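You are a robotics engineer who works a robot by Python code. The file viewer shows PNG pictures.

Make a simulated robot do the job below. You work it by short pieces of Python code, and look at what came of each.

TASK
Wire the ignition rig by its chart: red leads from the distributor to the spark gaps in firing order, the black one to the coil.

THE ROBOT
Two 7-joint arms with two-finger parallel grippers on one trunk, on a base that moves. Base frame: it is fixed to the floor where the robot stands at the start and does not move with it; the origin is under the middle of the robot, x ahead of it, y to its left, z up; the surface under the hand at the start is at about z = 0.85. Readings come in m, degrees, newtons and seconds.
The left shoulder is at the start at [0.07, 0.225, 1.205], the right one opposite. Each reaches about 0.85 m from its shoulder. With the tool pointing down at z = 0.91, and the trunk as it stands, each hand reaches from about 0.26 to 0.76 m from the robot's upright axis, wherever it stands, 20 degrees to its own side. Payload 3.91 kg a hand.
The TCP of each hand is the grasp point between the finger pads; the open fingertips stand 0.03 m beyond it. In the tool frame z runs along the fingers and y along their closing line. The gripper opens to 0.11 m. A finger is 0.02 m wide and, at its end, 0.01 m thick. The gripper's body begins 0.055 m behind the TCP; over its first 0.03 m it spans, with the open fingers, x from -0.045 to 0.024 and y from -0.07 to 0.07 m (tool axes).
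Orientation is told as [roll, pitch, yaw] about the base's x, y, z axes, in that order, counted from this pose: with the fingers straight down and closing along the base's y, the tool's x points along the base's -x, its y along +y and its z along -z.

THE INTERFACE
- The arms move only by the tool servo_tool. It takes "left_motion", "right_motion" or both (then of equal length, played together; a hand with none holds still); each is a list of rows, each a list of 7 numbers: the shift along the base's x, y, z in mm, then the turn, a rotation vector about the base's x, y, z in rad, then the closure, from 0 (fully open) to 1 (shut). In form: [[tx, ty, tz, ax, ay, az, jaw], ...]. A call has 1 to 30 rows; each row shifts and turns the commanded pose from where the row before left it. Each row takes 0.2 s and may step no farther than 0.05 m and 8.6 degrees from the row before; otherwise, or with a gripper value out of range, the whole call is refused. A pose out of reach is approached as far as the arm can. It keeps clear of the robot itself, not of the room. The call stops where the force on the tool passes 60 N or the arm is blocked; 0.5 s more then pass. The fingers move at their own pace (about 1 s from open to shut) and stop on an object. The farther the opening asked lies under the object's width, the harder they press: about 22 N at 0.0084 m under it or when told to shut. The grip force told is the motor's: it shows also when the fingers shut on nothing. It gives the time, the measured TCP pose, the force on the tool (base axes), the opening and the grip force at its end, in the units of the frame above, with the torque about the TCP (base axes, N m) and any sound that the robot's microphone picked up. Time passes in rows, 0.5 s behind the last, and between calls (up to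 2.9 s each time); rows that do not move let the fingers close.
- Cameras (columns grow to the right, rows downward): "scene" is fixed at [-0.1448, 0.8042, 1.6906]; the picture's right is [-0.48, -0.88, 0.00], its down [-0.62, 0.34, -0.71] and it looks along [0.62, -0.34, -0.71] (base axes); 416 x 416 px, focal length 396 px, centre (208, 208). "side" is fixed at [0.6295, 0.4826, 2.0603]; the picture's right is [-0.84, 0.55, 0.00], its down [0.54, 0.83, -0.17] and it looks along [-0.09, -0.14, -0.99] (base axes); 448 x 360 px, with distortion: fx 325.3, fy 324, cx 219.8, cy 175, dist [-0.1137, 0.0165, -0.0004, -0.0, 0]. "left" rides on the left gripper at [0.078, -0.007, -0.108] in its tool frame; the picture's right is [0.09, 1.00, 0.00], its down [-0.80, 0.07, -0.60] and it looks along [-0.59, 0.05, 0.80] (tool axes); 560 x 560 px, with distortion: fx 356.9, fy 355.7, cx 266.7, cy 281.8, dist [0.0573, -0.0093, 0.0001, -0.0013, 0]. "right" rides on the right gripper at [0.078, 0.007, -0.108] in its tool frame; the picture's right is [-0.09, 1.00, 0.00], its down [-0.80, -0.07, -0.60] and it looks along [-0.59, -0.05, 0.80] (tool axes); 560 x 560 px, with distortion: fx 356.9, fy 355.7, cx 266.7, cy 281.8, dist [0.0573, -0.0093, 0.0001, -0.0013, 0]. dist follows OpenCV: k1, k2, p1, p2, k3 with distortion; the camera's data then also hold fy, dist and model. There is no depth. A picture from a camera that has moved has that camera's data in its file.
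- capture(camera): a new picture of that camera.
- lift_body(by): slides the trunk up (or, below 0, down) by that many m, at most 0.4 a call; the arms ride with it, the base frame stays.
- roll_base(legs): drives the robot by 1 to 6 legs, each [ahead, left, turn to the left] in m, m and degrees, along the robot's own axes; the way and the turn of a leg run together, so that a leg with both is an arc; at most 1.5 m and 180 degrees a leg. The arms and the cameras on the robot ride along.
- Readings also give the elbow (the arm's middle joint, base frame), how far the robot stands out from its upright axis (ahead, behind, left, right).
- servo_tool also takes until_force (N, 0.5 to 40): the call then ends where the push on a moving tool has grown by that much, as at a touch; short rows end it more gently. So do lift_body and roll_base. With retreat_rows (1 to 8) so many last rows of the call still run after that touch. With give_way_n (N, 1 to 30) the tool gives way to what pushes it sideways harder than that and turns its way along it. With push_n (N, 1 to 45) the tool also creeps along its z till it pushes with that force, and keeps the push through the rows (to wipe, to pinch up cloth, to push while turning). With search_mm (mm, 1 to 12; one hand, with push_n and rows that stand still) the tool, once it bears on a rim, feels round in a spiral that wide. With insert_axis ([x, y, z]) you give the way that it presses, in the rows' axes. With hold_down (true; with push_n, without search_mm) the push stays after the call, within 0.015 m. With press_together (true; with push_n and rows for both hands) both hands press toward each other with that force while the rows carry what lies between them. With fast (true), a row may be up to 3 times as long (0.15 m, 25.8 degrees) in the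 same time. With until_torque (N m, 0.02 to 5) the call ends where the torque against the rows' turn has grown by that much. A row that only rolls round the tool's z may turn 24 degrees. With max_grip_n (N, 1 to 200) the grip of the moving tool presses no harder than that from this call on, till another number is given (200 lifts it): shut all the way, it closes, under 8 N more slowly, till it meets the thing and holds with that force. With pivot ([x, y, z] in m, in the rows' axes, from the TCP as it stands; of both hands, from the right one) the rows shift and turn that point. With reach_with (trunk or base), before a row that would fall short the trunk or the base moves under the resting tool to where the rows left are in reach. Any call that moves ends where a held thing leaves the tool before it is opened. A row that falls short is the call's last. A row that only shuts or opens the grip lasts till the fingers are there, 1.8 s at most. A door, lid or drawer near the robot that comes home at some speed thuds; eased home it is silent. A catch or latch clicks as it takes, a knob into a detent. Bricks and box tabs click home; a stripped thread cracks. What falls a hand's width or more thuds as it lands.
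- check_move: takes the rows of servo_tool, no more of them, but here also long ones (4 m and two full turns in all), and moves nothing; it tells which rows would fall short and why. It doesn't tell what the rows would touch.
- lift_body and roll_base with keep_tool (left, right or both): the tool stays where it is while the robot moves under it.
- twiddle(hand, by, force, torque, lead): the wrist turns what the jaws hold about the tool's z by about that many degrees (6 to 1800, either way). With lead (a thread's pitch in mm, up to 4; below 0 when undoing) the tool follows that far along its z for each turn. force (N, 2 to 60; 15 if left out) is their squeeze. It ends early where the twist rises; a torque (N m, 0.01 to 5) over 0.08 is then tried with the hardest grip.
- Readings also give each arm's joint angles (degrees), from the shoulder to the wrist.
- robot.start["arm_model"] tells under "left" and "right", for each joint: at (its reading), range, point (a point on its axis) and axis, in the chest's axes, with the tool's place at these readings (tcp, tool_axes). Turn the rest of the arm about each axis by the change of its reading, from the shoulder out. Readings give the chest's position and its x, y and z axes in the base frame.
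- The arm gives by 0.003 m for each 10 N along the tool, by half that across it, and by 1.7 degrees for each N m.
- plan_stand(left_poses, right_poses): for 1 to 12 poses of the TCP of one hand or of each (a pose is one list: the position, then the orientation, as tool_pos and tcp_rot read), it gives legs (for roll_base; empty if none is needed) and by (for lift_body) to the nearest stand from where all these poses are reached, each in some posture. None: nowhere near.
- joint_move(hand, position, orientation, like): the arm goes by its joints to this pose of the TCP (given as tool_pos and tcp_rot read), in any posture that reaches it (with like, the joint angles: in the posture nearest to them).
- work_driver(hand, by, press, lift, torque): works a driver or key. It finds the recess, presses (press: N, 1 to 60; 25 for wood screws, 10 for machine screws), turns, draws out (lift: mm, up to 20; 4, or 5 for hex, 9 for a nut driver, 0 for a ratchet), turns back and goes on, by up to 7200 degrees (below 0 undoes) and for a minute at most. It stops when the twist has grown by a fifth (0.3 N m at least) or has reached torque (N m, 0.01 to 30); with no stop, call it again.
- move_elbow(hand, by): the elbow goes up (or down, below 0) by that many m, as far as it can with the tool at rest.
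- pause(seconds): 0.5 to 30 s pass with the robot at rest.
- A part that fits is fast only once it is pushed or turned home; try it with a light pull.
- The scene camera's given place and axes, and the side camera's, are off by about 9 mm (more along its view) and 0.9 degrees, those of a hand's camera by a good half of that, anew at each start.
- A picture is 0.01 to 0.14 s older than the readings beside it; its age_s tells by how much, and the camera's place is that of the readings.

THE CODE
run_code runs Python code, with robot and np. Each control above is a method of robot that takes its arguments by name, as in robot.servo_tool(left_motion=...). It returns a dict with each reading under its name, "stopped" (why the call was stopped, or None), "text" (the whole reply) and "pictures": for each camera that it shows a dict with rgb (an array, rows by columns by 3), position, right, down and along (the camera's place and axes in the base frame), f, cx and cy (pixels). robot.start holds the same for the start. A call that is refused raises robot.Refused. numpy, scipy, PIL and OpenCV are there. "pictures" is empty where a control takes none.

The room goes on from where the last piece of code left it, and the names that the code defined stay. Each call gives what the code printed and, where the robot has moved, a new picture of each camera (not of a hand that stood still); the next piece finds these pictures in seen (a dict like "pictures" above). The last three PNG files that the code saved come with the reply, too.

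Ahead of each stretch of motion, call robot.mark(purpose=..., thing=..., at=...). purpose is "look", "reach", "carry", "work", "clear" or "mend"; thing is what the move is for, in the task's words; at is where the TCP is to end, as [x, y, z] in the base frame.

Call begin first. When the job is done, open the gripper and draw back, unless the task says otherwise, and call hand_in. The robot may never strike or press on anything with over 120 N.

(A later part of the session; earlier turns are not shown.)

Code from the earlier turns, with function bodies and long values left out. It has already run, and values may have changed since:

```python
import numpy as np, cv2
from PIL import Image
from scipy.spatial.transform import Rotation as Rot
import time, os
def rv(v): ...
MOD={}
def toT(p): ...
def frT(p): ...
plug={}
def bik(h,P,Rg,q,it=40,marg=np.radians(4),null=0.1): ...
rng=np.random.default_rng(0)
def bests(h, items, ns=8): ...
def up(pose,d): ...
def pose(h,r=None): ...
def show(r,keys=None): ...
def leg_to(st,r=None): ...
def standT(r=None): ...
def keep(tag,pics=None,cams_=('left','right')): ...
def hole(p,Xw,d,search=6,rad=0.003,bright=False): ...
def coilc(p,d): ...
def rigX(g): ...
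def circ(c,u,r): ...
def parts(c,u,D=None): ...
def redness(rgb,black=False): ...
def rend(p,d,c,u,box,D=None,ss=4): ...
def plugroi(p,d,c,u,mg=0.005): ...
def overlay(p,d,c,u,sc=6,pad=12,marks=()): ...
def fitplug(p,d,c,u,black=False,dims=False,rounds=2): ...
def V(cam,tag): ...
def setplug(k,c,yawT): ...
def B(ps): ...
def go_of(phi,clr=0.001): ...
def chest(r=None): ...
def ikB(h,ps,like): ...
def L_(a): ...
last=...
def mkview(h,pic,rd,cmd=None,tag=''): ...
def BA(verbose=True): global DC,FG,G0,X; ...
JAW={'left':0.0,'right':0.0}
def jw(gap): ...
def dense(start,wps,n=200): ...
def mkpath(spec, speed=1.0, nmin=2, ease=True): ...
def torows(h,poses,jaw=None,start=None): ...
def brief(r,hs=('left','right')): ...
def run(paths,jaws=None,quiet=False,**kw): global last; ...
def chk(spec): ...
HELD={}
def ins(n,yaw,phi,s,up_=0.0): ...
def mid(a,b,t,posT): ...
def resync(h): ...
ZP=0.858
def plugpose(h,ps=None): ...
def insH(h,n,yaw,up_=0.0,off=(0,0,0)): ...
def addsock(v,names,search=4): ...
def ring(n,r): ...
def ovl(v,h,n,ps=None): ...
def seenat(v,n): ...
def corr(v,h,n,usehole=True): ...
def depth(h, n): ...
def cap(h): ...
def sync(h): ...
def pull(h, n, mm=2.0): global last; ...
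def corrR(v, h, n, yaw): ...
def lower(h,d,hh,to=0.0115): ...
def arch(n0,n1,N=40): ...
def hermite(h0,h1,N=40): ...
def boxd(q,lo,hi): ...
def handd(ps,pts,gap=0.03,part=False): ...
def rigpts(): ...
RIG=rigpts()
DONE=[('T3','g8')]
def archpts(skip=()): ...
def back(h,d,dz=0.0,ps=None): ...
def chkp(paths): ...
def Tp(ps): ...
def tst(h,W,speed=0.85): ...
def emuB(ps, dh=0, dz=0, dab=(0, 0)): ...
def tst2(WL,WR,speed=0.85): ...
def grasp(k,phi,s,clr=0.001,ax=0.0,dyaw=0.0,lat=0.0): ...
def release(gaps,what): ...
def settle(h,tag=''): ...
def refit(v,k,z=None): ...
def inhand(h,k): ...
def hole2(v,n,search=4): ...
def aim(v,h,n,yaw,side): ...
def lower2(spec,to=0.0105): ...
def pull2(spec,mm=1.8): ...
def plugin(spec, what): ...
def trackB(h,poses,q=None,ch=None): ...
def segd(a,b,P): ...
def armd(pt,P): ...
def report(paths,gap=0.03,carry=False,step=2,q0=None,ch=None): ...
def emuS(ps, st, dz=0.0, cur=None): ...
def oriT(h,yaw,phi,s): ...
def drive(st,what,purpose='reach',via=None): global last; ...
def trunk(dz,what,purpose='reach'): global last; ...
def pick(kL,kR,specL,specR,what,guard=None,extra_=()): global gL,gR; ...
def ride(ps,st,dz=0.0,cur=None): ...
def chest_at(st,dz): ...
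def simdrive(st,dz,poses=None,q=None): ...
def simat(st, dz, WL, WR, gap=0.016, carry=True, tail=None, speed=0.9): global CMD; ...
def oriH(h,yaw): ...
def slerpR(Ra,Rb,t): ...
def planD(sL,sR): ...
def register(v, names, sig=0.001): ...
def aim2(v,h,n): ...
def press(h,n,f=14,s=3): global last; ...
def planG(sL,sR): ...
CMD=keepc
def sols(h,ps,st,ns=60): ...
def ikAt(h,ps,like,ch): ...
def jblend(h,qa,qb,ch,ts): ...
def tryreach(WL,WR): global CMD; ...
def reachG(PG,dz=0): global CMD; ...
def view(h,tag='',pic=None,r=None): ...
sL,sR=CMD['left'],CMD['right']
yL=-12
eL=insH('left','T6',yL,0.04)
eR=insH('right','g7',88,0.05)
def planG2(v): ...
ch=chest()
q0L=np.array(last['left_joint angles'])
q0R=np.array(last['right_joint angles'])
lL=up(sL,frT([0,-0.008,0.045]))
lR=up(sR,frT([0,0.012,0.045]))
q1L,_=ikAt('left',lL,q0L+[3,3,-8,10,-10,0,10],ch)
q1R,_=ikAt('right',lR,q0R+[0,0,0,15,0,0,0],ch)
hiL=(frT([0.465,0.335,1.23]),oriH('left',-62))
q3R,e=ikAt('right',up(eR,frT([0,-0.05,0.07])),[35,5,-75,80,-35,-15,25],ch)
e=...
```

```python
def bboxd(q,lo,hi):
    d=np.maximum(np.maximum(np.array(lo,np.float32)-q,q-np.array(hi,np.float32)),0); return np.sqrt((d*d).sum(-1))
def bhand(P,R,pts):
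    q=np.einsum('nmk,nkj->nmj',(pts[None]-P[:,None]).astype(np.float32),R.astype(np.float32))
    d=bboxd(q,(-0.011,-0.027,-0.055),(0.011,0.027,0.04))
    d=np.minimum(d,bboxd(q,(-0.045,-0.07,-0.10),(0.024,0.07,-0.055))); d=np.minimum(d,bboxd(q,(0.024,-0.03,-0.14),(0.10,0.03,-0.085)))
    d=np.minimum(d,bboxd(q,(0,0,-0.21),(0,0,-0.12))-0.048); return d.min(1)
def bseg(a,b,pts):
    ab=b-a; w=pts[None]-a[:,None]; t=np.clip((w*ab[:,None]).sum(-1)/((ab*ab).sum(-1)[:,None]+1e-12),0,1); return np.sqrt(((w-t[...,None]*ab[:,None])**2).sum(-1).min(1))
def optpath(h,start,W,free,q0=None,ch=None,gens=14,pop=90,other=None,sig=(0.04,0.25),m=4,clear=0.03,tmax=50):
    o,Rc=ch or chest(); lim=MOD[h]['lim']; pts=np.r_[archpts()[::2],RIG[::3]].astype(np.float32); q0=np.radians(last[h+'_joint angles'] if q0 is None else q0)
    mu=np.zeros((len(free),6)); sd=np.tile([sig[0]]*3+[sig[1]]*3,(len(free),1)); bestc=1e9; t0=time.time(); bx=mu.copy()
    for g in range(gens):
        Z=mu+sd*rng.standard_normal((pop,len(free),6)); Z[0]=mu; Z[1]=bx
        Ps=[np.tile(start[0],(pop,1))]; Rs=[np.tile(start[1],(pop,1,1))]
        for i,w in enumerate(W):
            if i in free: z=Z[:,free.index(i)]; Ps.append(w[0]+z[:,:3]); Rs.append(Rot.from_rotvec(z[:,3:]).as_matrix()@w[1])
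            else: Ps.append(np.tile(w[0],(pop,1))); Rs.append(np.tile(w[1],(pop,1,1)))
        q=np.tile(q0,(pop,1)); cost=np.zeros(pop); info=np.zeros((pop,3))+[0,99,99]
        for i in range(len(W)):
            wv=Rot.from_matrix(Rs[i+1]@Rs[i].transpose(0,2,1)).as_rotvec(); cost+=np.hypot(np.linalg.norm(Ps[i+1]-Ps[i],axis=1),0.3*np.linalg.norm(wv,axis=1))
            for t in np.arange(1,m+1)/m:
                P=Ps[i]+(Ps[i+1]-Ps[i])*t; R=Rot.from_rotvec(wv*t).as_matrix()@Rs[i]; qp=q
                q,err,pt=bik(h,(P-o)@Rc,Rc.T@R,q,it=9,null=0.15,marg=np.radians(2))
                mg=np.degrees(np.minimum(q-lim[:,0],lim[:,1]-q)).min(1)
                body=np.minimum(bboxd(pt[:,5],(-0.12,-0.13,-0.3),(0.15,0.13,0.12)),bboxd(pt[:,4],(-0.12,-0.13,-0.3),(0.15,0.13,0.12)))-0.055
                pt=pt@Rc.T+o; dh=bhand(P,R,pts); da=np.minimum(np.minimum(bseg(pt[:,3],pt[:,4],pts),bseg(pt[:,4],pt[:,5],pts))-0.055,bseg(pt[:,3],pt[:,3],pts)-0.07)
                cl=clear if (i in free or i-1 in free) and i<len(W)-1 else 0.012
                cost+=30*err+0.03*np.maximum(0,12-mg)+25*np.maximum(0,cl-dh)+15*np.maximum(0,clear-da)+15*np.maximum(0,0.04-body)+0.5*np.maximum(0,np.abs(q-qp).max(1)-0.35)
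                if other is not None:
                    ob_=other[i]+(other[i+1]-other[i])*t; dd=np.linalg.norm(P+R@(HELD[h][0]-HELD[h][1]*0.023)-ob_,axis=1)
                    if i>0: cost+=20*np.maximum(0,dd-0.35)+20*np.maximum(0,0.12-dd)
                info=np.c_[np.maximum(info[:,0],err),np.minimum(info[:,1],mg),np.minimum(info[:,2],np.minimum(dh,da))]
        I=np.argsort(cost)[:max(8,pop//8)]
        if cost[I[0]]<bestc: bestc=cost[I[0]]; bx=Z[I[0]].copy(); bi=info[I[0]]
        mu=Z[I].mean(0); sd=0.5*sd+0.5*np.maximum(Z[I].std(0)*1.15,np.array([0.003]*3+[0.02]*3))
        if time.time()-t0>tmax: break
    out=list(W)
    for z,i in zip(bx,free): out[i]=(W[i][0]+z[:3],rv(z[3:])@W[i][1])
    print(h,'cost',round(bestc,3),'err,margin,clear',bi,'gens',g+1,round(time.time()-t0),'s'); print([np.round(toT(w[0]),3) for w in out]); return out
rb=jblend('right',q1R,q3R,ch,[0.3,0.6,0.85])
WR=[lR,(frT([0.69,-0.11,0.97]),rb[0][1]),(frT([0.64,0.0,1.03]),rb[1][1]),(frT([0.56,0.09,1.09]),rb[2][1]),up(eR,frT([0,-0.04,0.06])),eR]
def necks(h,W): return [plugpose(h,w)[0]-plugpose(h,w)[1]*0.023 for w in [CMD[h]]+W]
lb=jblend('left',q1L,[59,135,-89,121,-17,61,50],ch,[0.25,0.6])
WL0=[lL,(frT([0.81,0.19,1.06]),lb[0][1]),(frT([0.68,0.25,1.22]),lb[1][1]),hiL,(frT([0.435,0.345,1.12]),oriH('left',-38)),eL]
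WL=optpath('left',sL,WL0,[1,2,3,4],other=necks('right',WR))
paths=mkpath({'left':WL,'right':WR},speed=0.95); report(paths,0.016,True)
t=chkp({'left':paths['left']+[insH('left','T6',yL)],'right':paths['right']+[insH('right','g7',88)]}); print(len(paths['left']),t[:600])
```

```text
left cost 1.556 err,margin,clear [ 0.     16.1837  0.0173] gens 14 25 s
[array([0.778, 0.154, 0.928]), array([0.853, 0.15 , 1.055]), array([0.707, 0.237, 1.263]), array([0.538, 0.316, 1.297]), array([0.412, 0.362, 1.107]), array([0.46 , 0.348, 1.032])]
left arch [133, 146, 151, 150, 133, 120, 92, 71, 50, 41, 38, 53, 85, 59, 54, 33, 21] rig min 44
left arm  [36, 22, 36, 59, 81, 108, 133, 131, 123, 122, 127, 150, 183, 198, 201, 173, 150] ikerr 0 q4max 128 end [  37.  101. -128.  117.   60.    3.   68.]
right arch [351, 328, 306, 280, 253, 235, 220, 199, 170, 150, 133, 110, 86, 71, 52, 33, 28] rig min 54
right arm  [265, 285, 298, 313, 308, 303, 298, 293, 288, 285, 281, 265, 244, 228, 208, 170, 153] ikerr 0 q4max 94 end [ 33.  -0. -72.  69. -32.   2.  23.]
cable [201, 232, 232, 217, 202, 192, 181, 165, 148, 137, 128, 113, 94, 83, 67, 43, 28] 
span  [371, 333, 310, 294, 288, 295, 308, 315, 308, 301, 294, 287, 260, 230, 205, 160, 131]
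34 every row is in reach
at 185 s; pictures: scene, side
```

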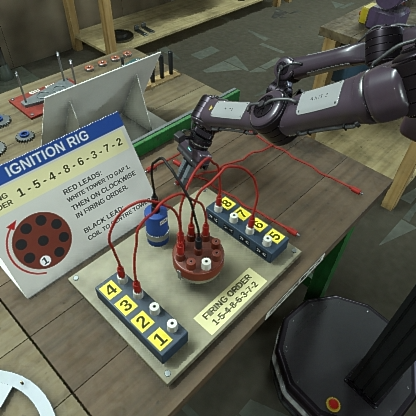

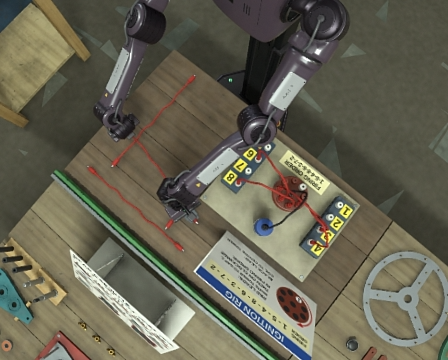

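```python
WR=[lR,(frT([0.72,-0.10,1.01]),rb[0][1]),(frT([0.66,0.02,1.16]),rb[2][1]),(frT([0.56,0.11,1.20]),eR[1]),up(eR,frT([0,-0.035,0.075])),eR]
WL=optpath('left',sL,WL,[1,2,3,4],other=necks('right',WR),sig=(0.02,0.12),gens=14)
paths=mkpath({'left':WL,'right':WR},speed=0.98); report(paths,0.016,True)
t=chkp({'left':paths['left']+[insH('left','T6',yL)],'right':paths['right']+[insH('right','g7',88)]}); print(len(paths['left']),t[:600])
for i in range(0,len(paths['left']),4):
    (c0,u0),(c1,u1)=plugpose('left',paths['left'][i]),plugpose('right',paths['right'][i]); e=(c1-c0)/np.linalg.norm(c1-c0)
    print(i,toT(c0),np.round(toT(u0),2),toT(c1),np.round(toT(u1),2),'bend',round(np.degrees(np.arccos(-u0@e))),round(np.degrees(np.arccos(u1@e))))
```

```text
left cost 1.391 err,margin,clear [ 0.     13.6055  0.0173] gens 14 26 s
[array([0.778, 0.154, 0.928]), array([0.893, 0.152, 1.061]), array([0.722, 0.235, 1.251]), array([0.542, 0.32 , 1.268]), array([0.426, 0.342, 1.133]), array([0.46 , 0.348, 1.032])]
left arch [134, 158, 174, 173, 149, 131, 93, 57, 29, 22, 67, 59, 53, 35, 21] rig min 44
left arm  [36, 29, 39, 59, 78, 99, 130, 117, 106, 116, 157, 189, 204, 177, 150] ikerr 0 q4max 132 end [  38.  102. -129.  117.   60.    3.   68.]
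right arch [351, 327, 304, 281, 263, 257, 226, 196, 172, 152, 128, 86, 49, 32, 28] rig min 54
right arm  [267, 287, 300, 315, 341, 360, 369, 359, 341, 322, 290, 249, 208, 169, 153] ikerr 1 q4max 98 end [ 31.  -1. -69.  69. -34.   0.  21.]
cable [202, 246, 245, 239, 234, 238, 234, 200, 167, 145, 124, 90, 65, 43, 28] 
span  [368, 332, 310, 291, 263, 238, 217, 198, 189, 185, 182, 182, 179, 150, 131]
30 every row is in reach
0 [0.7806 0.1712 0.8769] [ 0.25  0.97 -0.  ] [ 0.6864 -0.2514  0.8779] [-0.15 -0.99 -0.  ] bend 2 4
4 [0.8551 0.16   0.981 ] [0.32 0.94 0.08] [ 0.7049 -0.1714  0.9497] [-0.14 -0.98 -0.16] bend 5 17
8 [0.9131 0.1612 1.0645] [0.4  0.92 0.02] [ 0.7232 -0.0853  0.9966] [-0.1  -0.87 -0.48] bend 18 33
12 [0.83   0.1943 1.187 ] [ 0.46  0.81 -0.36] [ 0.6967 -0.0085  1.0898] [-0.02 -0.52 -0.85] bend 43 43
16 [0.7088 0.2434 1.2471] [ 0.47  0.51 -0.72] [0.6424 0.063  1.1582] [ 0.01 -0.18 -0.98] bend 74 56
20 [0.5929 0.2928 1.2603] [ 0.37  0.06 -0.93] [0.5738 0.1213 1.1875] [ 0.   -0.01 -1.  ] bend 105 67
24 [0.469  0.3279 1.1783] [ 0.2   0.05 -0.98] [0.5346 0.1699 1.116 ] [ 0.  0. -1.] bend 112 70
28 [0.4765 0.3415 1.0312] [ 0.01  0.01 -1.  ] [0.5279 0.2167 1.003 ] [ 0.  0. -1.] bend 102 78
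at 185 s; pictures: scene, side
```

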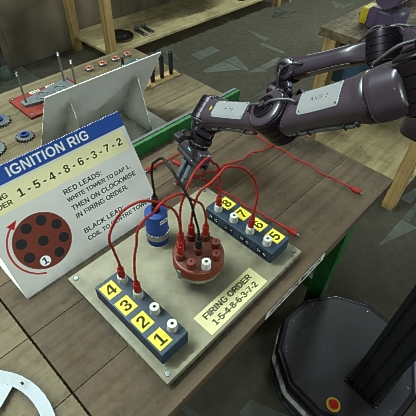

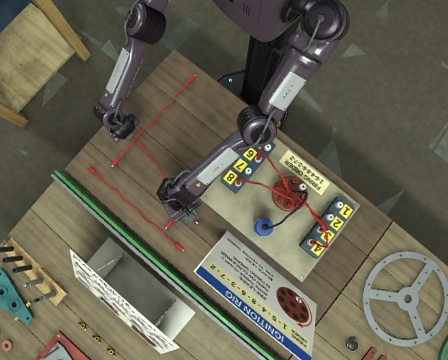

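```python
WR[1]=(frT([0.735,-0.15,1.01]),rb[0][1]); WR[2]=(frT([0.67,-0.01,1.16]),rb[2][1]); WL[3]=up(WL[3],0.008)
paths=mkpath({'left':WL,'right':WR},speed=0.99); report(paths,0.016,True)
t=chkp({'left':paths['left']+[insH('left','T6',yL)],'right':paths['right']+[insH('right','g7',88)]}); print(len(paths['left']),t[:600])
if 'every row' in t:
    robot.mark(purpose='carry',thing='fifth red lead',at=L_(eL[0])); _=run(paths)
```

```text
left arch [134, 158, 174, 172, 148, 129, 90, 56, 32, 29, 75, 62, 53, 35, 21] rig min 44
left arm  [36, 29, 40, 59, 79, 99, 129, 117, 111, 123, 166, 193, 204, 177, 150] ikerr 0 q4max 132 end [  40.  102. -130.  117.   60.    3.   68.]
right arch [352, 346, 340, 330, 315, 303, 263, 222, 188, 158, 125, 84, 49, 32, 28] rig min 54
right arm  [267, 283, 293, 306, 339, 369, 393, 385, 356, 327, 288, 247, 208, 169, 153] ikerr 0 q4max 99 end [ 32.  -1. -70.  69. -33.   1.  21.]
cable [202, 247, 270, 274, 274, 275, 239, 199, 169, 149, 129, 93, 65, 43, 28] 
span  [370, 347, 336, 322, 292, 265, 241, 219, 205, 194, 184, 183, 179, 150, 131]
30 every row is in reach
t 192.3 stopped: None {"left joints allow a turn about the tool's z of": [240.0, -100.0], "right joints allow a turn about the tool's z of": [30.0, -260.0]}
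  left [0.3355 0.4713 1.0316] off cmd mm [ 2.7  0.9 -0.6] deg [ 0.1  0.  -0.1] F [0.4, 0.1, -1.1] gap 0.0147 22.1 q [  54.  105. -139.  118.   53.    4.   66.]
  right [0.4403 0.3456 1.0055] off cmd mm [-3.4 -1.   0.4] deg [ 0.4 -0.  -0.1] F [-0.1, 0.0, 0.1] gap 0.0144 22.0 q [ 28.  -2. -63.  68. -38.  -2.  16.]
at 192 s; pictures: scene, right, left, side
```

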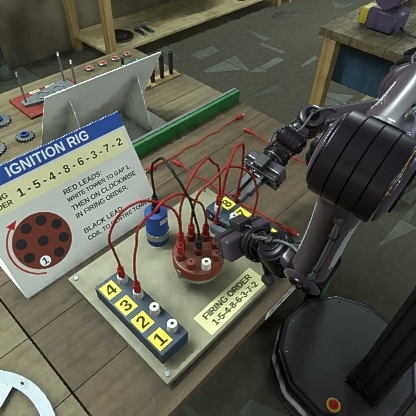

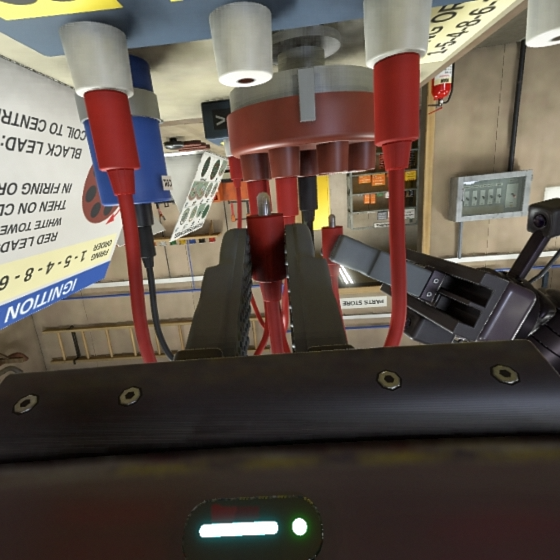

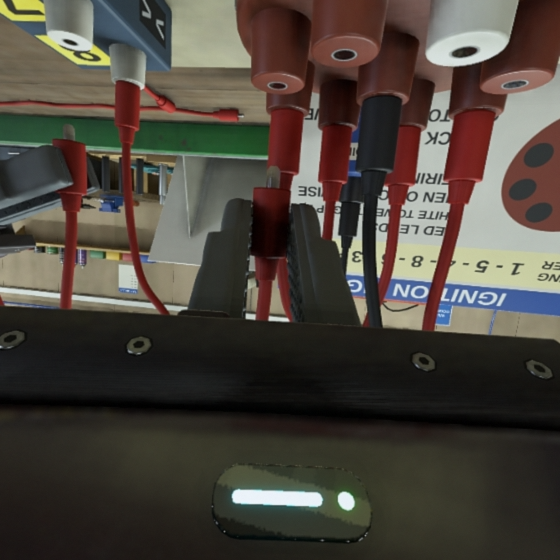

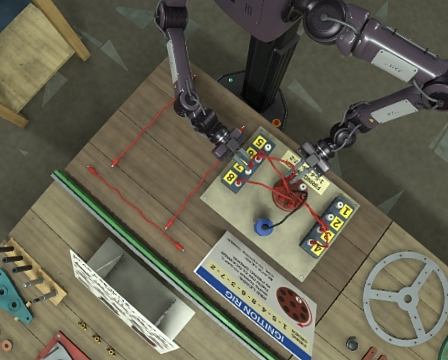

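```python
vl=settle('left','hov6'); vr=settle('right','hov6')
wr,t1=register(vr,['g7']); wl,t2=register(vl,['T6','T7','T0','T1','g7'])
dL,hL=aim2(wl,'left','T6'); dR,hR=aim2(wr,'right','g7')
Image.fromarray(np.hstack([t1,t2])).save('a.png')
Image.fromarray(np.vstack([np.hstack([ovl(wl,'left','T6',wl['pose']),ovl(wr,'left','T6',wl['pose'])]),np.hstack([ovl(wr,'right','g7',wr['pose']),ovl(wl,'right','g7',wr['pose'])])])).save('b.png')
```

```text
right g7 score 110 shift [-0.4 -1.1  0. ]
right view shift (table, mm) [0.2 0.  0.3] res px [-0.  0.]
left T6 score 42 shift [ 1.  -0.9  0. ]
left T7 score 55 shift [ 0.6 -0.6  0. ]
left T0 score 104 shift [ 0.3 -0.3  0. ]
left T1 score 34 shift [ 0.3 -0.3  0. ]
left g7 score 83 shift [-0.2 -1.4  0. ]
left view shift (table, mm) [ 0.9  0.7 -0.5] res px [-0.1 -0.4 -0.2 -0.4 -0.1  0.1  0.3  0.3  0.4  0.5]
left correct [-2.3 -0.8  0. ] height 39.1 tilt [-0.1  0.1]
right correct [ 2.9 -0.2  0. ] height 51.1 tilt [0.1 0.3]
at 192 s; pictures: a.png, b.png
```

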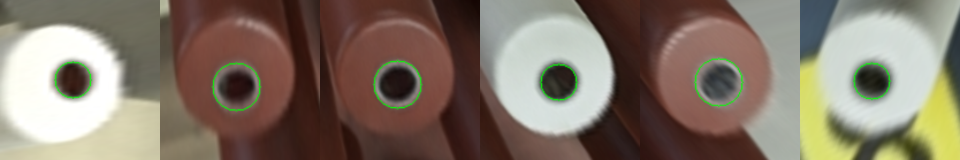

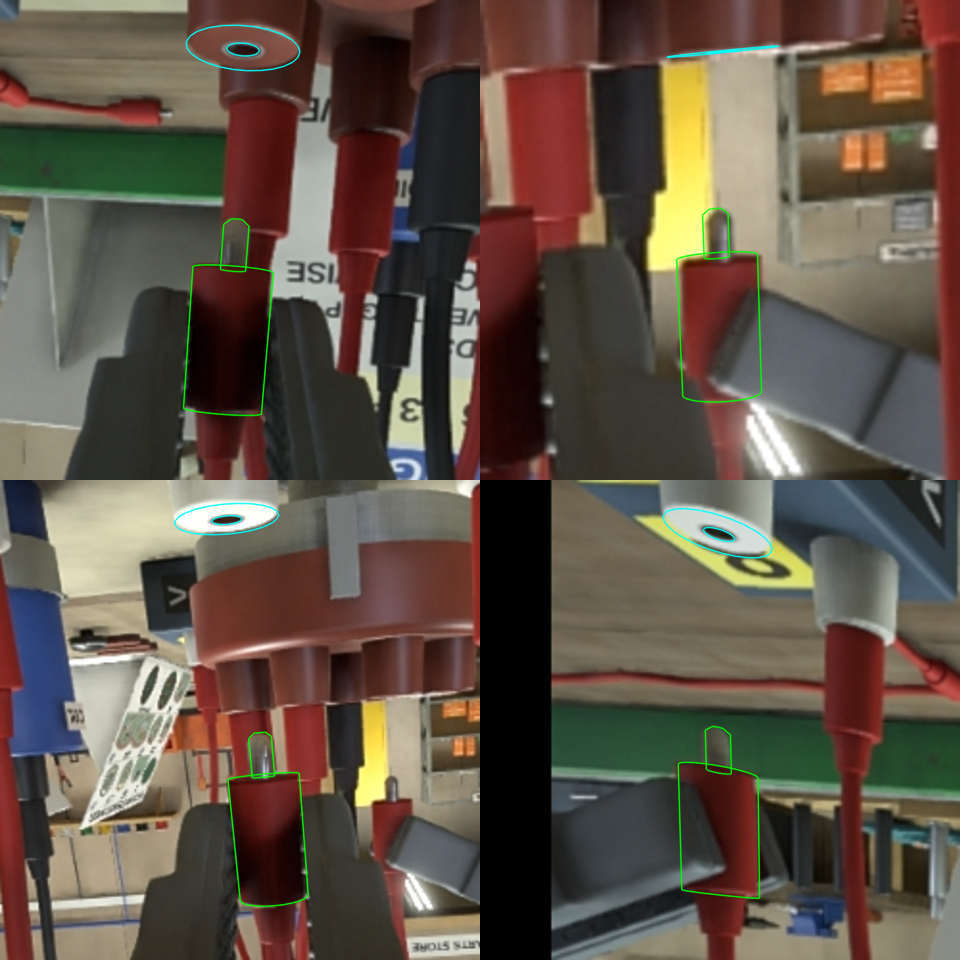

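```python
dL=dL+frT([0.0003,0,0])
print(plugin({'left':('T6',dL,hL),'right':('g7',dR,hR)},'fifth red lead into tower T6 and spark gap 7'))
```

```text
lowered None [[-0.3, 0.4, -0.8], [0.5, -0.1, -0.4]]
t 202.0 stopped: stopped in row 3 (left hand): it sank and bears again, or is held from two sides; the commanded pose is now the measured one {'left_mean force': [-0.08, -0.97, 7.45], 'right_mean force': [0.07, -0.02, -0.2], "left joints allow a turn about the tool's z of": [240.0, -100.0], 'the left tool went since the first touch': [0.0, 0.0001, -0.0069], 'heard': 'snap', 'stopped in row 3 (left hand)': 'it sank and bears again, or is held from two sides; the commanded pose is now the measured one'}
  left [0.3325 0.4706 0.9924] off cmd mm [  0.    1.1 -10.9] deg [-0.1 -0.7 -0. ] F [0.2, -1.0, 1.1] gap 0.0147 22.3 q [  50.   91. -145.  108.   67.   -1.   70.]
depth 0.4
t 205.4 stopped: stopped in row 3 (right hand): it sank and bears again, or is held from two sides; the commanded pose is now the measured one {'left_mean force': [-0.03, -0.46, -0.5], 'right_mean force': [-0.83, 0.24, 6.51], "right joints allow a turn about the tool's z of": [10.0, -260.0], 'the right tool went since the first touch': [0.0, 0.0, -0.006], 'heard': 'snap', 'stopped in row 3 (right hand)': 'it sank and bears again, or is held from two sides; the commanded pose is now the measured one'}
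  right [0.4433 0.3466 0.9549] off cmd mm [ -0.    0.3 -10.3] deg [0.6 0.2 0. ] F [0.0, -1.2, -0.1] gap 0.0145 21.8 q [ 28.  -6. -65.  54. -36.   7.   9.]
depth 0.2
left pull: rose mm 0.2 F [0.1, -2.4, -7.3] [-0.71, -1.47, -7.1] heard None None depth 0.4
right pull: rose mm 0.2 F [-1.2, -1.7, -7.4] [-1.66, -1.57, -4.84] heard None None depth 0.3
True
at 206 s; pictures: scene, right, left, side
```

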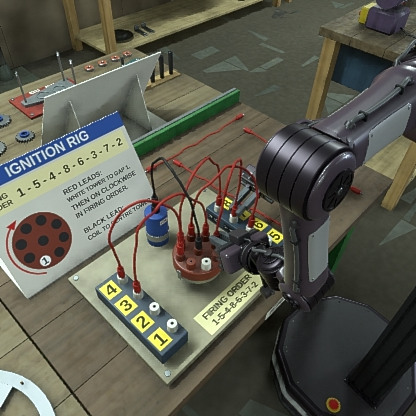

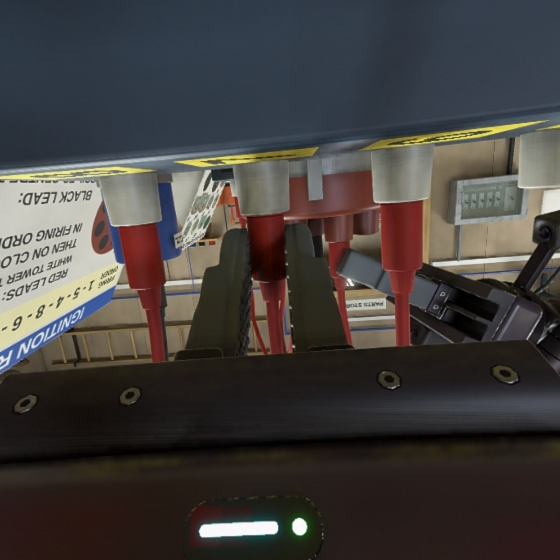

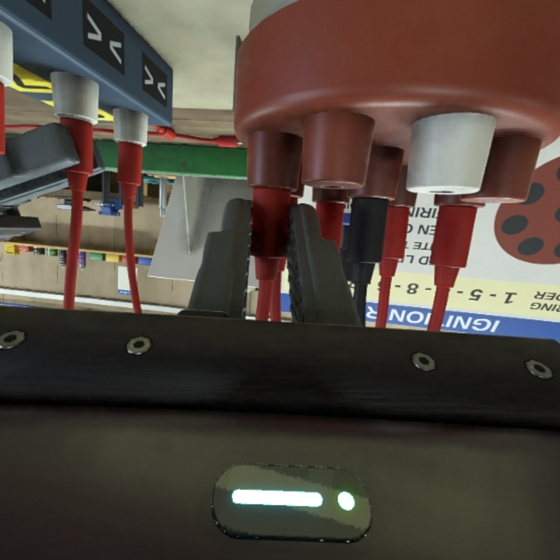

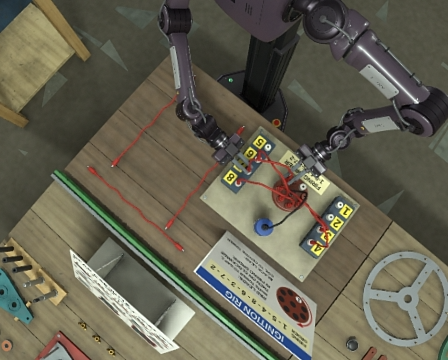

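```python
DONE.append(('T6','g7'))
for y in (-70,-55,-40,-25,-10): print('T1',y,np.round(handd(ins('T1',y,68,1),RIG,0.015,True)*1000),np.round(handd(ins('T1',y,68,1),archpts()  ,0.024,True)*1000-4),np.round(handd(ins('T1',y,68,1),arch('T1','g5')[4:],0.024,True)*1000-4))
gL=grasp('An',68,1); gR=grasp('Af',62,-1); pL=up(gL,0.06); pR=up(gR,0.06); ch=chest()
qA,e=ikAt('left',pL,[72,-12,-114,75,-68,12,-8],ch); print(qA,e)
lb=jblend('left',[59,135,-89,121,-17,61,50],qA,ch,[0.3,0.62])
WL0=[back('left',0.04,0.012),(frT([0.425,0.355,1.13]),oriH('left',-42)),(frT([0.50,0.32,1.25]),oriH('left',-62)),(frT([0.54,0.15,1.23]),lb[0][1]),(frT([0.46,-0.05,1.09]),lb[1][1]),pL]
WL=optpath('left',CMD['left'],WL0,[1,2,3,4],sig=(0.03,0.2),gens=16)
WR=[back('right',0.05,0.005),mid(pR,CMD['right'],0.85,(0.56,0.06,1.0)),mid(pR,CMD['right'],0.65,(0.63,-0.03,1.01)),mid(pR,CMD['right'],0.4,(0.71,-0.11,1.01)),mid(pR,CMD['right'],0.15,(0.77,-0.17,0.98)),pR]
paths=mkpath({'left':WL,'right':WR},speed=0.98); report(paths,0.026)
t=chkp({'left':paths['left']+[up(gL,0.03),up(gL,-0.002)],'right':paths['right']+[up(gR,0.03),gR]}); print(len(paths['left']),t[:500])
```

```text
T1 -70 [  4.  13.  38. 113.  56.] [ 8. 18.  8. 33. 41.] [20. 19. 65. 85. 86.]
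T1 -55 [  5.  14.  37. 115.  56.] [11. 26. 29. 52. 71.] [20. 19. 64. 82. 85.]
T1 -40 [  4.  13.  38. 113.  64.] [ 16.  32.  51.  70. 100.] [20. 19. 64. 77. 85.]
T1 -25 [  4.  11.  39. 107.  80.] [ 21.  37.  76.  86. 116.] [20. 19. 63. 68. 84.]
T1 -10 [  4.   9.  47. 102.  82.] [ 20.  31.  78.  86. 112.] [20. 19. 62. 58. 84.]
[  69.8551   -9.1495 -111.7388   77.9465  -67.3352    6.3149    1.9449] 5.253389286192044e-16
left cost 2.4 err,margin,clear [0.     6.0737 0.    ] gens 16 29 s
[array([0.425, 0.355, 1.025]), array([0.377, 0.342, 1.144]), array([0.516, 0.265, 1.275]), array([0.603, 0.054, 1.28 ]), array([ 0.515, -0.061,  1.107]), array([ 0.379, -0.186,  0.943])]
left arch [32, 52, 63, 77, 67, 64, 30, 45, 56, 78, 80, 98, 135, 182, 234, 282, 317, 335] rig min 44
left arm  [184, 206, 205, 199, 173, 139, 93, 75, 99, 102, 93, 75, 69, 61, 75, 105, 141, 161] ikerr 0 q4max 122 end [  71.   -9. -113.   78.  -66.    7.    3.]
right arch [44, 80, 101, 129, 164, 196, 237, 270, 294, 315, 328, 339, 348, 354, 359, 362, 364, 364] rig min 52
right arm  [188, 227, 242, 267, 296, 320, 331, 323, 317, 310, 301, 291, 282, 274, 268, 262, 258, 256] ikerr 0 q4max 78 end [ 68.  10. -99.  47. -41. -20. -65.]
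36 every row is in reach
at 206 s; pictures: scene, side
```

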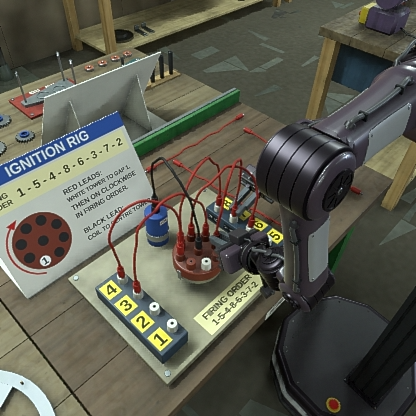

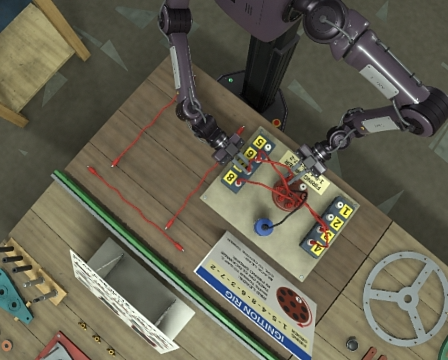

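```python
n=len(paths['left'])
release({'left':0.025,'right':0.026},'fifth red lead')
robot.mark(purpose='reach',thing='both plugs of the sixth red lead',at=L_(pL[0]))
_=run(paths,{h:np.where(np.arange(n)<n//2,JAW[h],jw(0.031)) for h in paths})
```

```text
released [0.0247, 0.026] None
t 218.6 stopped: None {"left joints allow a turn about the tool's z of": [160.0, -180.0], "right joints allow a turn about the tool's z of": [220.0, -140.0]}
  left [ 0.4167 -0.0624  0.9419] off cmd mm [-1.2  0.4 -1. ] deg [-0.2  0.   0.2] F [-0.1, 0.2, 0.1] gap 0.0306 0.1 q [  69.   -7. -110.   79.  -68.    4.    1.]
  right [0.82   0.0561 0.9429] off cmd mm [-0.2 -0.3  0.6] deg [-0.2  0.4  0.1] F [-0.3, -0.3, 0.2] gap 0.0307 0.1 q [  71.    9. -104.   46.  -40.  -17.  -60.]
at 219 s; pictures: scene, right, left, side
```

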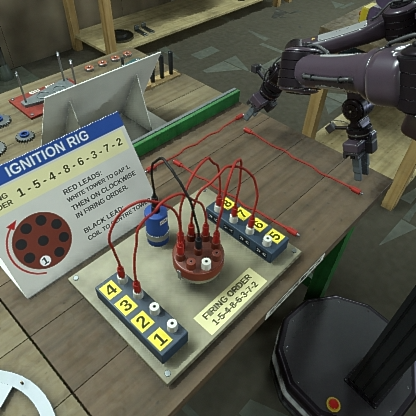

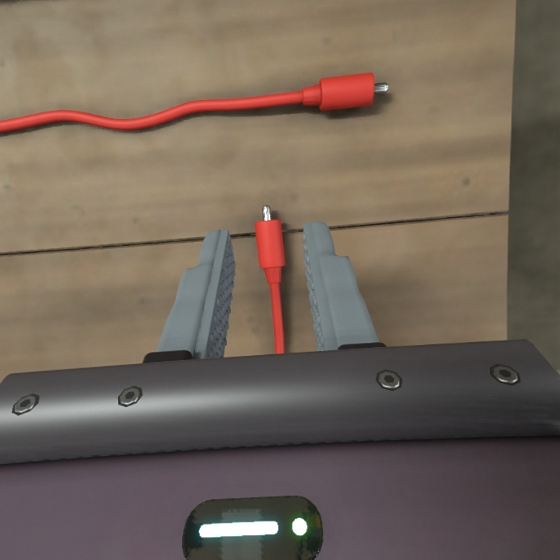

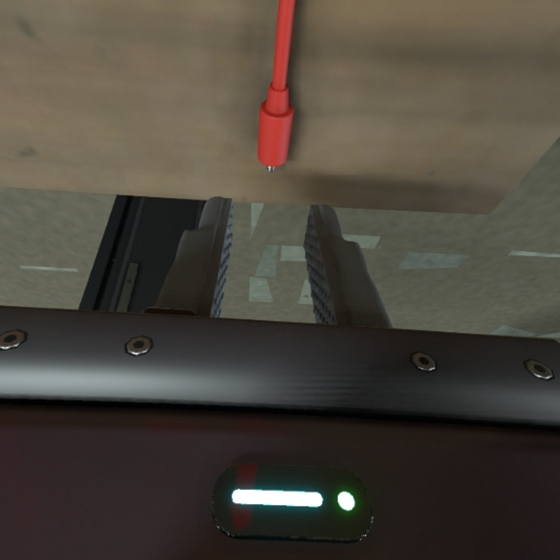

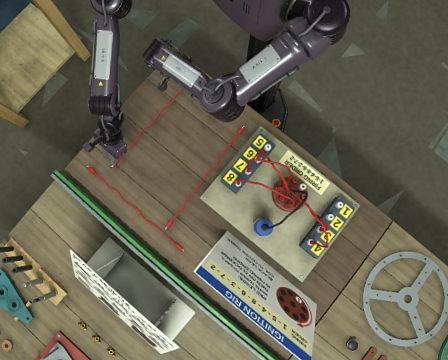

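```python
print(pick('An','Af',dict(phi=68,s=1,ax=-0.001),dict(phi=62,s=-1,ax=-0.001),'both plugs of the sixth red lead',extra_=[('right','Hr')]))
```

```text
An [ 0.3686 -0.1864  0.858 ] shift [-0.6 -0.4  0. ] yaw 178.9 was 178.1 0.0062
Af [ 0.8101 -0.1935  0.858 ] shift [-1.7  1.1  0.2] yaw 1.4 was -0.2 0.0075
Hr [ 0.8907 -0.2427  0.858 ] shift [ 0.4 -1.6  0. ] yaw -90.2 was -90.2 0.0051
every row is in reach
left arch [334, 335, 336] rig min 282
left arm  [151, 145, 140] ikerr 0 q4max 79 end [  61.  -10. -113.   68.  -65.    2.   -6.]
right arch [364, 363, 363] rig min 140
right arm  [253, 238, 227] ikerr 0 q4max 46 end [  61.    3. -100.   32.  -33.  -16.  -73.]
t 221.2 stopped: None {"left joints allow a turn about the tool's z of": [100.0, -190.0], "right joints allow a turn about the tool's z of": [170.0, -140.0]}
  left [ 0.4206 -0.0631  0.8846] off cmd mm [ 2.2 -0.2  1.5] deg [ 0.2  0.1 -0.1] F [-0.7, -0.1, 0.1] gap 0.0306 0.1 q [  63.  -11. -116.   68.  -63.    4.   -5.]
  right [0.8192 0.0558 0.8838] off cmd mm [ 2.1 -0.4  0.7] deg [ 0.  -0.1  0.1] F [0.9, 0.0, -0.1] gap 0.0307 0.1 q [  64.    2. -107.   31.  -32.  -11.  -67.]
t 222.1 stopped: None {'left_mean force': [0.16, 0.06, 0.09], 'right_mean force': [-0.07, -0.23, -0.09], "left joints allow a turn about the tool's z of": [100.0, -190.0], "right joints allow a turn about the tool's z of": [170.0, -140.0]}
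  left [ 0.4204 -0.0628  0.8842] off cmd mm [2.  0.1 1.1] deg [ 0.2  0.2 -0.3] F [-0.1, -0.3, 0.6] gap 0.0143 22.2 q [  63.  -11. -116.   67.  -63.    4.   -5.]
  right [0.8172 0.0557 0.8834] off cmd mm [ 0.1 -0.5  0.3] deg [ 0.1  0.  -0. ] F [-0.2, -0.3, 0.0] gap 0.0146 21.9 q [  64.    2. -107.   31.  -33.  -11.  -66.]
True
at 222 s; pictures: scene, right, left, side, a.png
```

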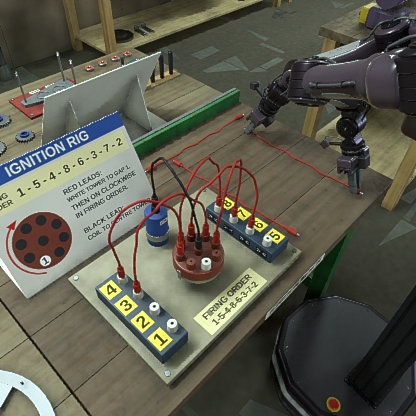

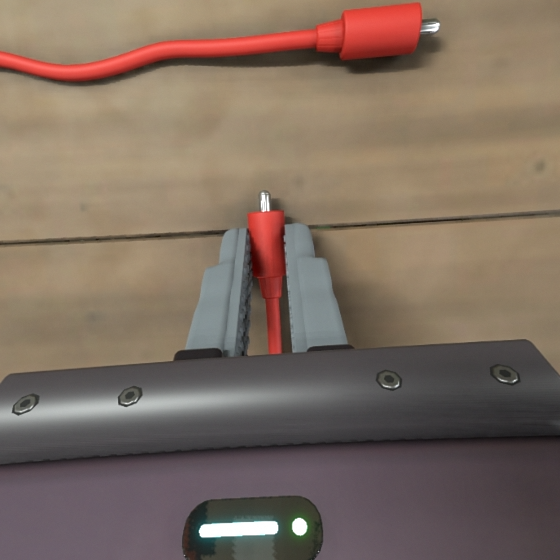

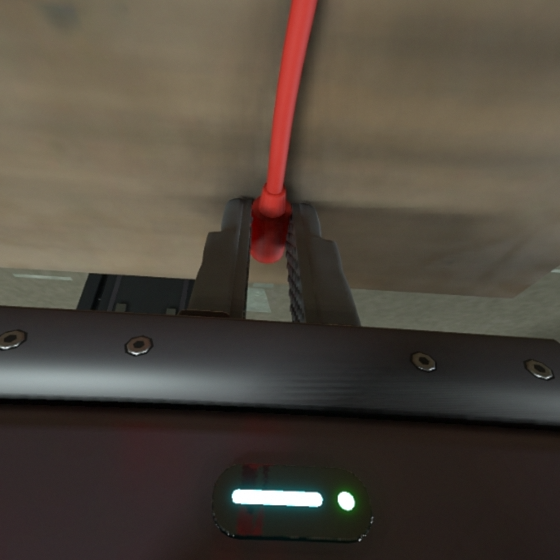

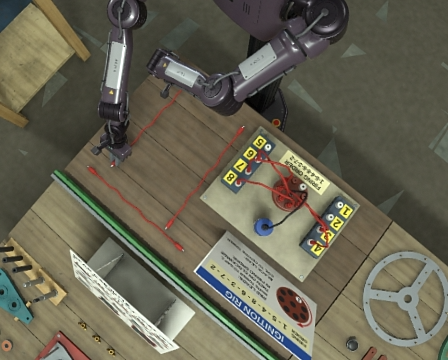

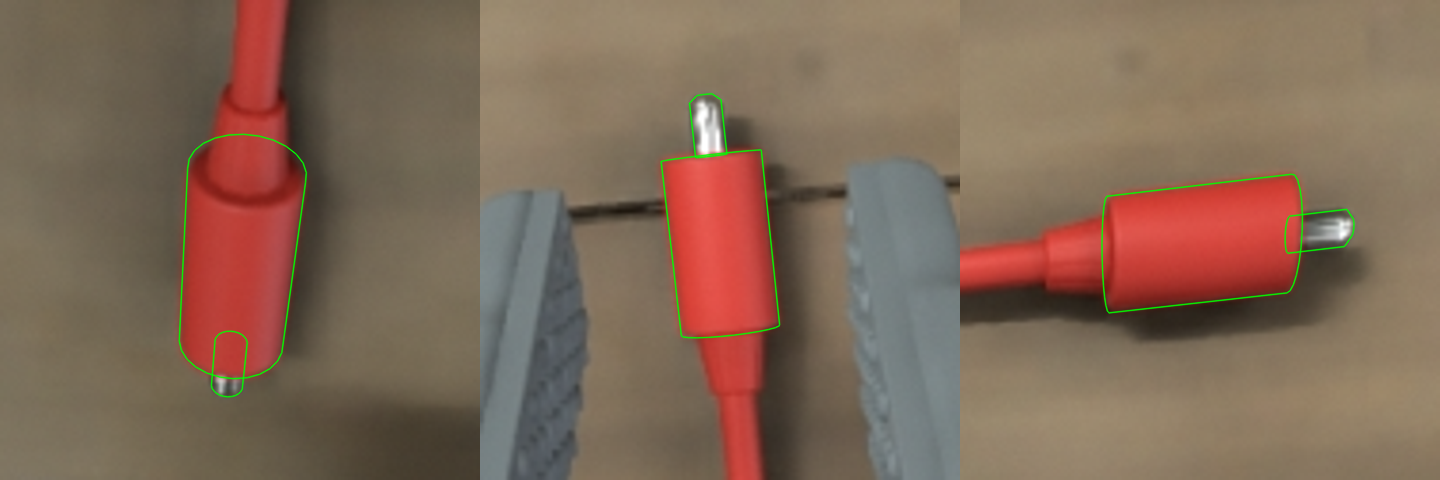

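```python
Image.fromarray(np.hstack([inhand('left','An'),inhand('right','Af')])).save('a.png')
sL,sR=CMD['left'],CMD['right']; yL=-38; yR=72
eL=insH('left','T1',yL,0.03); eR=insH('right','g5',yR,0.045); print(toT(eL[0]),toT(eR[0]))
WL0=[up(sL,frT([0.012,0,0.06])),(frT([0.50,-0.02,1.11]),slerpR(sL[1],oriH('left',-65),0.3)),(frT([0.57,0.19,1.22]),slerpR(sL[1],oriH('left',-65),0.7)),(frT([0.47,0.40,1.21]),oriH('left',-70)),(frT([0.435,0.445,1.10]),oriH('left',-52)),eL]
WR=[up(sR,frT([-0.015,0,0.06])),(frT([0.75,-0.13,1.04]),slerpR(sR[1],eR[1],0.3)),(frT([0.65,0.0,1.15]),slerpR(sR[1],eR[1],0.75)),(frT([0.46,0.14,1.14]),eR[1]),(frT([0.405,0.185,1.06]),eR[1]),eR]
WL=optpath('left',sL,WL0,[1,2,3,4],other=necks('right',WR),sig=(0.025,0.15),gens=14)
paths=mkpath({'left':WL,'right':WR},speed=0.97); report(paths,0.016,True)
t=chkp({'left':paths['left']+[insH('left','T1',yL)],'right':paths['right']+[insH('right','g5',yR)]}); print(len(paths['left']),t[:600])
```

```text
left in hand [-0.0029 -0.      0.029 ] [-0.9268  0.0043  0.3755] 0.0086
right in hand [ 0.0008 -0.0003  0.0291] [0.883  0.0091 0.4692] 0.0173
[0.4639 0.4415 1.0225] [0.4089 0.1971 1.0039]
left cost 1.406 err,margin,clear [0.     5.4421 0.0131] gens 14 25 s
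[array([ 0.393, -0.187,  0.944]), array([ 0.535, -0.031,  1.076]), array([0.586, 0.196, 1.189]), array([0.497, 0.365, 1.25 ]), array([0.453, 0.427, 1.198]), array([0.464, 0.442, 1.022])]
left arch [336, 324, 276, 210, 146, 96, 65, 61, 65, 51, 65, 57, 56, 29, 20, 17] rig min 37
left arm  [147, 157, 169, 188, 207, 179, 153, 141, 147, 147, 172, 209, 210, 173, 152, 127] ikerr 0 q4max 129 end [ 107.  127. -144.   87.  -18.   55. -146.]
right arch [363, 354, 342, 332, 325, 322, 295, 256, 204, 137, 89, 63, 37, 34, 33, 32] rig min 50
right arm  [241, 290, 308, 319, 336, 364, 391, 377, 342, 294, 258, 232, 197, 174, 165, 164] ikerr 0 q4max 115 end [ 22.   7. -88.  94.  -2. -27.  25.]
cable [408, 394, 352, 295, 236, 184, 143, 114, 96, 87, 94, 71, 53, 44, 33, 26] 
span  [389, 344, 285, 234, 201, 181, 168, 160, 161, 174, 192, 214, 241, 238, 221, 216]
31 every row is in reach
at 222 s; pictures: scene, side, a.png
```

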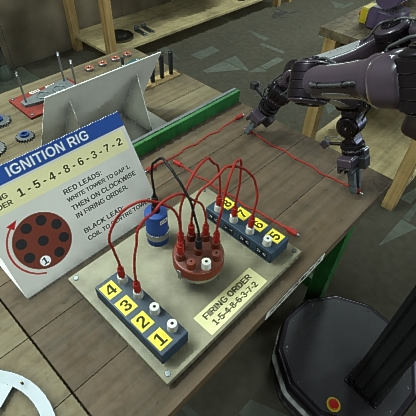

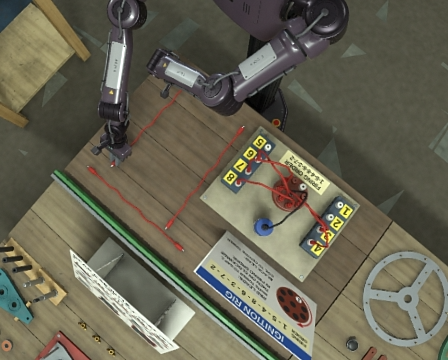

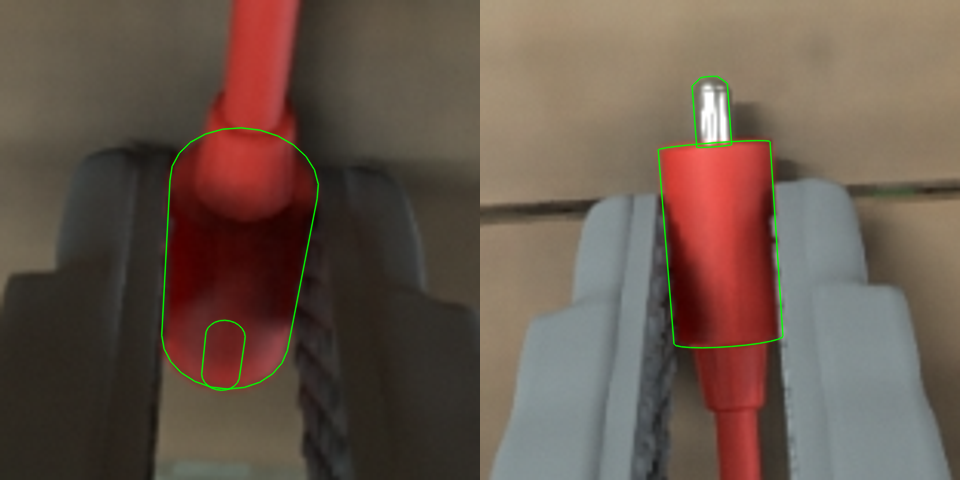

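```python
yL=-18; eL=insH('left','T1',yL,0.03); print(sols('left',eL,standT()))
WL0=[WL[0],WL[1],WL[2],(frT([0.48,0.37,1.23]),oriH('left',-55)),(frT([0.425,0.43,1.12]),oriH('left',-30)),eL]
WL2=optpath('left',sL,WL0,[1,2,3,4],other=necks('right',WR),sig=(0.02,0.15),gens=14)
paths=mkpath({'left':WL2,'right':WR},speed=0.99); report(paths,0.016,True)
t=chkp({'left':paths['left']+[insH('left','T1',yL)],'right':paths['right']+[insH('right','g5',yR)]}); print(len(paths['left']),t[:600])
```

```text
[[ -53.     23.     51.     95.    -47.     28.   -159.      0.03    0.31    1.24]
 [ -27.     92.    -72.     89.     77.     11.    -91.      0.26    0.46    1.4 ]
 [  16.     93.   -113.     90.     75.     13.    -92.      0.25    0.46    1.4 ]
 [ 108.    142.   -143.     99.    -10.     36.   -138.      0.04    0.37    1.32]
 [ 145.     87.    115.     89.     78.     11.    -91.      0.26    0.46    1.4 ]]
left cost 1.636 err,margin,clear [0.     3.8168 0.0166] gens 14 25 s
[array([ 0.393, -0.187,  0.944]), array([ 0.555, -0.001,  1.062]), array([0.596, 0.19 , 1.21 ]), array([0.473, 0.4  , 1.241]), array([0.44 , 0.457, 1.127]), array([0.46 , 0.434, 1.022])]
left arch [336, 318, 255, 181, 108, 65, 49, 55, 57, 31, 52, 55, 55, 49, 41, 31, 23] rig min 37
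left arm  [147, 151, 143, 150, 147, 120, 116, 121, 123, 117, 153, 192, 191, 166, 165, 157, 152] ikerr 0 q4max 131 end [ 104.  139. -145.  100.   -2.   36. -135.]
right arch [363, 354, 343, 333, 326, 322, 300, 262, 212, 144, 94, 69, 39, 36, 33, 33, 32] rig min 50
right arm  [241, 291, 308, 318, 331, 359, 386, 380, 348, 299, 263, 238, 206, 183, 169, 165, 164] ikerr 0 q4max 115 end [ 21.   7. -88.  94.  -2. -27.  24.]
cable [407, 391, 343, 283, 224, 177, 151, 137, 126, 99, 93, 79, 54, 52, 42, 32, 26] 
span  [389, 340, 277, 227, 195, 180, 168, 159, 160, 184, 210, 235, 243, 235, 225, 219, 216]
33 every row is in reach
at 222 s; pictures: scene, side
```

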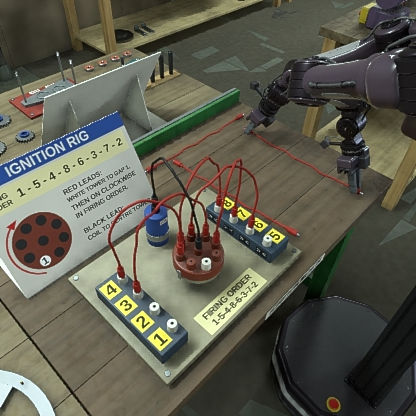

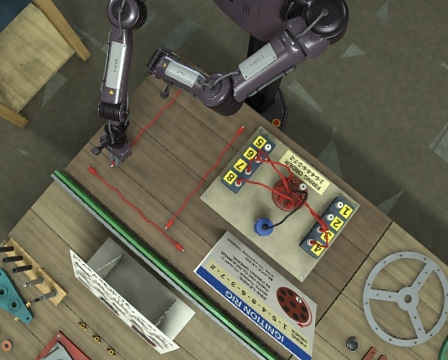

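```python
for st in [(0.14,0.16,8,1.407),(0.13,0.17,6,1.407),(0.14,0.19,5,1.407),(0.12,0.18,8,1.407),(0.14,0.14,10,1.407)]:
    print(st,'L T1,T1hi,Fn,g2',np.round(bests('left',[(Tp(p),st) for p in (insH('left','T1',-38),insH('left','T1',-60,0.22),grasp('Fn',66,1),ins('g2',-35,66,1))],16)[0]),
     'R g5,Ff,T7,T7hi,T0',np.round(bests('right',[(Tp(p),st) for p in (insH('right','g5',72),grasp('Ff',60,-1),ins('T7',15,60,-1),ins('T7',45,60,-1,0.22),ins('T0',10,60,-1))],16)[0]))
DN=DONE+[('T1','g5')]
A_=np.vstack([arch(*d) for d in DN])
for y in (-10,0,10,20,30): print('T7',y,np.round(handd(ins('T7',y,60,-1),RIG,0.015,True)*1000),np.round(handd(ins('T7',y,60,-1),A_,0.024,True)*1000-4),np.round(handd(ins('T7',y,60,-1,0.035),A_,0.016,True)*1000-4))
A_=np.vstack([arch(*d) for d in DN+[('T7','g2')]])
for y in (-20,-10,0,10,20): print('T0',y,np.round(handd(ins('T0',y,60,-1),RIG,0.015,True)*1000),np.round(handd(ins('T0',y,60,-1),A_,0.024,True)*1000-4),np.round(handd(ins('T0',y,60,-1,0.035),A_,0.016,True)*1000-4))
```

```text
(0.14, 0.16, 8, 1.407) L T1,T1hi,Fn,g2 [34. 17.  9. 50.] R g5,Ff,T7,T7hi,T0 [30. 26. 12. 15.  6.]
(0.13, 0.17, 6, 1.407) L T1,T1hi,Fn,g2 [33. 16.  9. 50.] R g5,Ff,T7,T7hi,T0 [31. 12. 13. 14.  7.]
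(0.14, 0.19, 5, 1.407) L T1,T1hi,Fn,g2 [31. 12.  7. 48.] R g5,Ff,T7,T7hi,T0 [30. 21. 14. 13.  9.]
(0.12, 0.18, 8, 1.407) L T1,T1hi,Fn,g2 [34. 17. -3. 51.] R g5,Ff,T7,T7hi,T0 [31. 14. 16. 14. 11.]
(0.14, 0.14, 10, 1.407) L T1,T1hi,Fn,g2 [36. 21. 11. 53.] R g5,Ff,T7,T7hi,T0 [30. 29. 12. 17.  5.]
T7 -10 [  5.  14.  76. 107.  98.] [ 18.  33.  58. 124.  95.] [ 18.  33.  46. 120.  84.]
T7 0 [  4.  16.  81. 111.  99.] [ 14.  29.  51. 126.  95.] [ 15.  29.  33. 116.  81.]
T7 10 [  5.  17.  81. 105.  99.] [ 11.  24.  40. 107.  83.] [13. 24. 21. 99. 71.]
T7 20 [ 4. 17. 81. 83. 99.] [ 9. 19. 26. 87. 66.] [12. 20. 10. 81. 57.]
T7 30 [ 5. 16. 77. 61. 99.] [ 8. 14. 11. 68. 46.] [12. 15. -2. 61. 40.]
T0 -20 [  5.  16.  81.  84. 100.] [  8.  17.  55. 118.  88.] [ 10.  16.  44. 116.  81.]
T0 -10 [  5.  16.  82. 106. 100.] [  8.  12.  51. 112.  84.] [ 11.  12.  49. 111.  81.]
T0 0 [  4.  16.  81. 111.  99.] [  8.   7.  46. 106.  80.] [ 12.   7.  47. 106.  79.]
T0 10 [  5.  15.  76. 106.  98.] [  8.   3.  41. 100.  75.] [ 10.   4.  38. 101.  75.]
T0 20 [  4.  13.  71. 101.  93.] [ 6. -1. 36. 94. 70.] [ 9.  2. 28. 96. 71.]
at 222 s; pictures: none, as the robot has not moved
```

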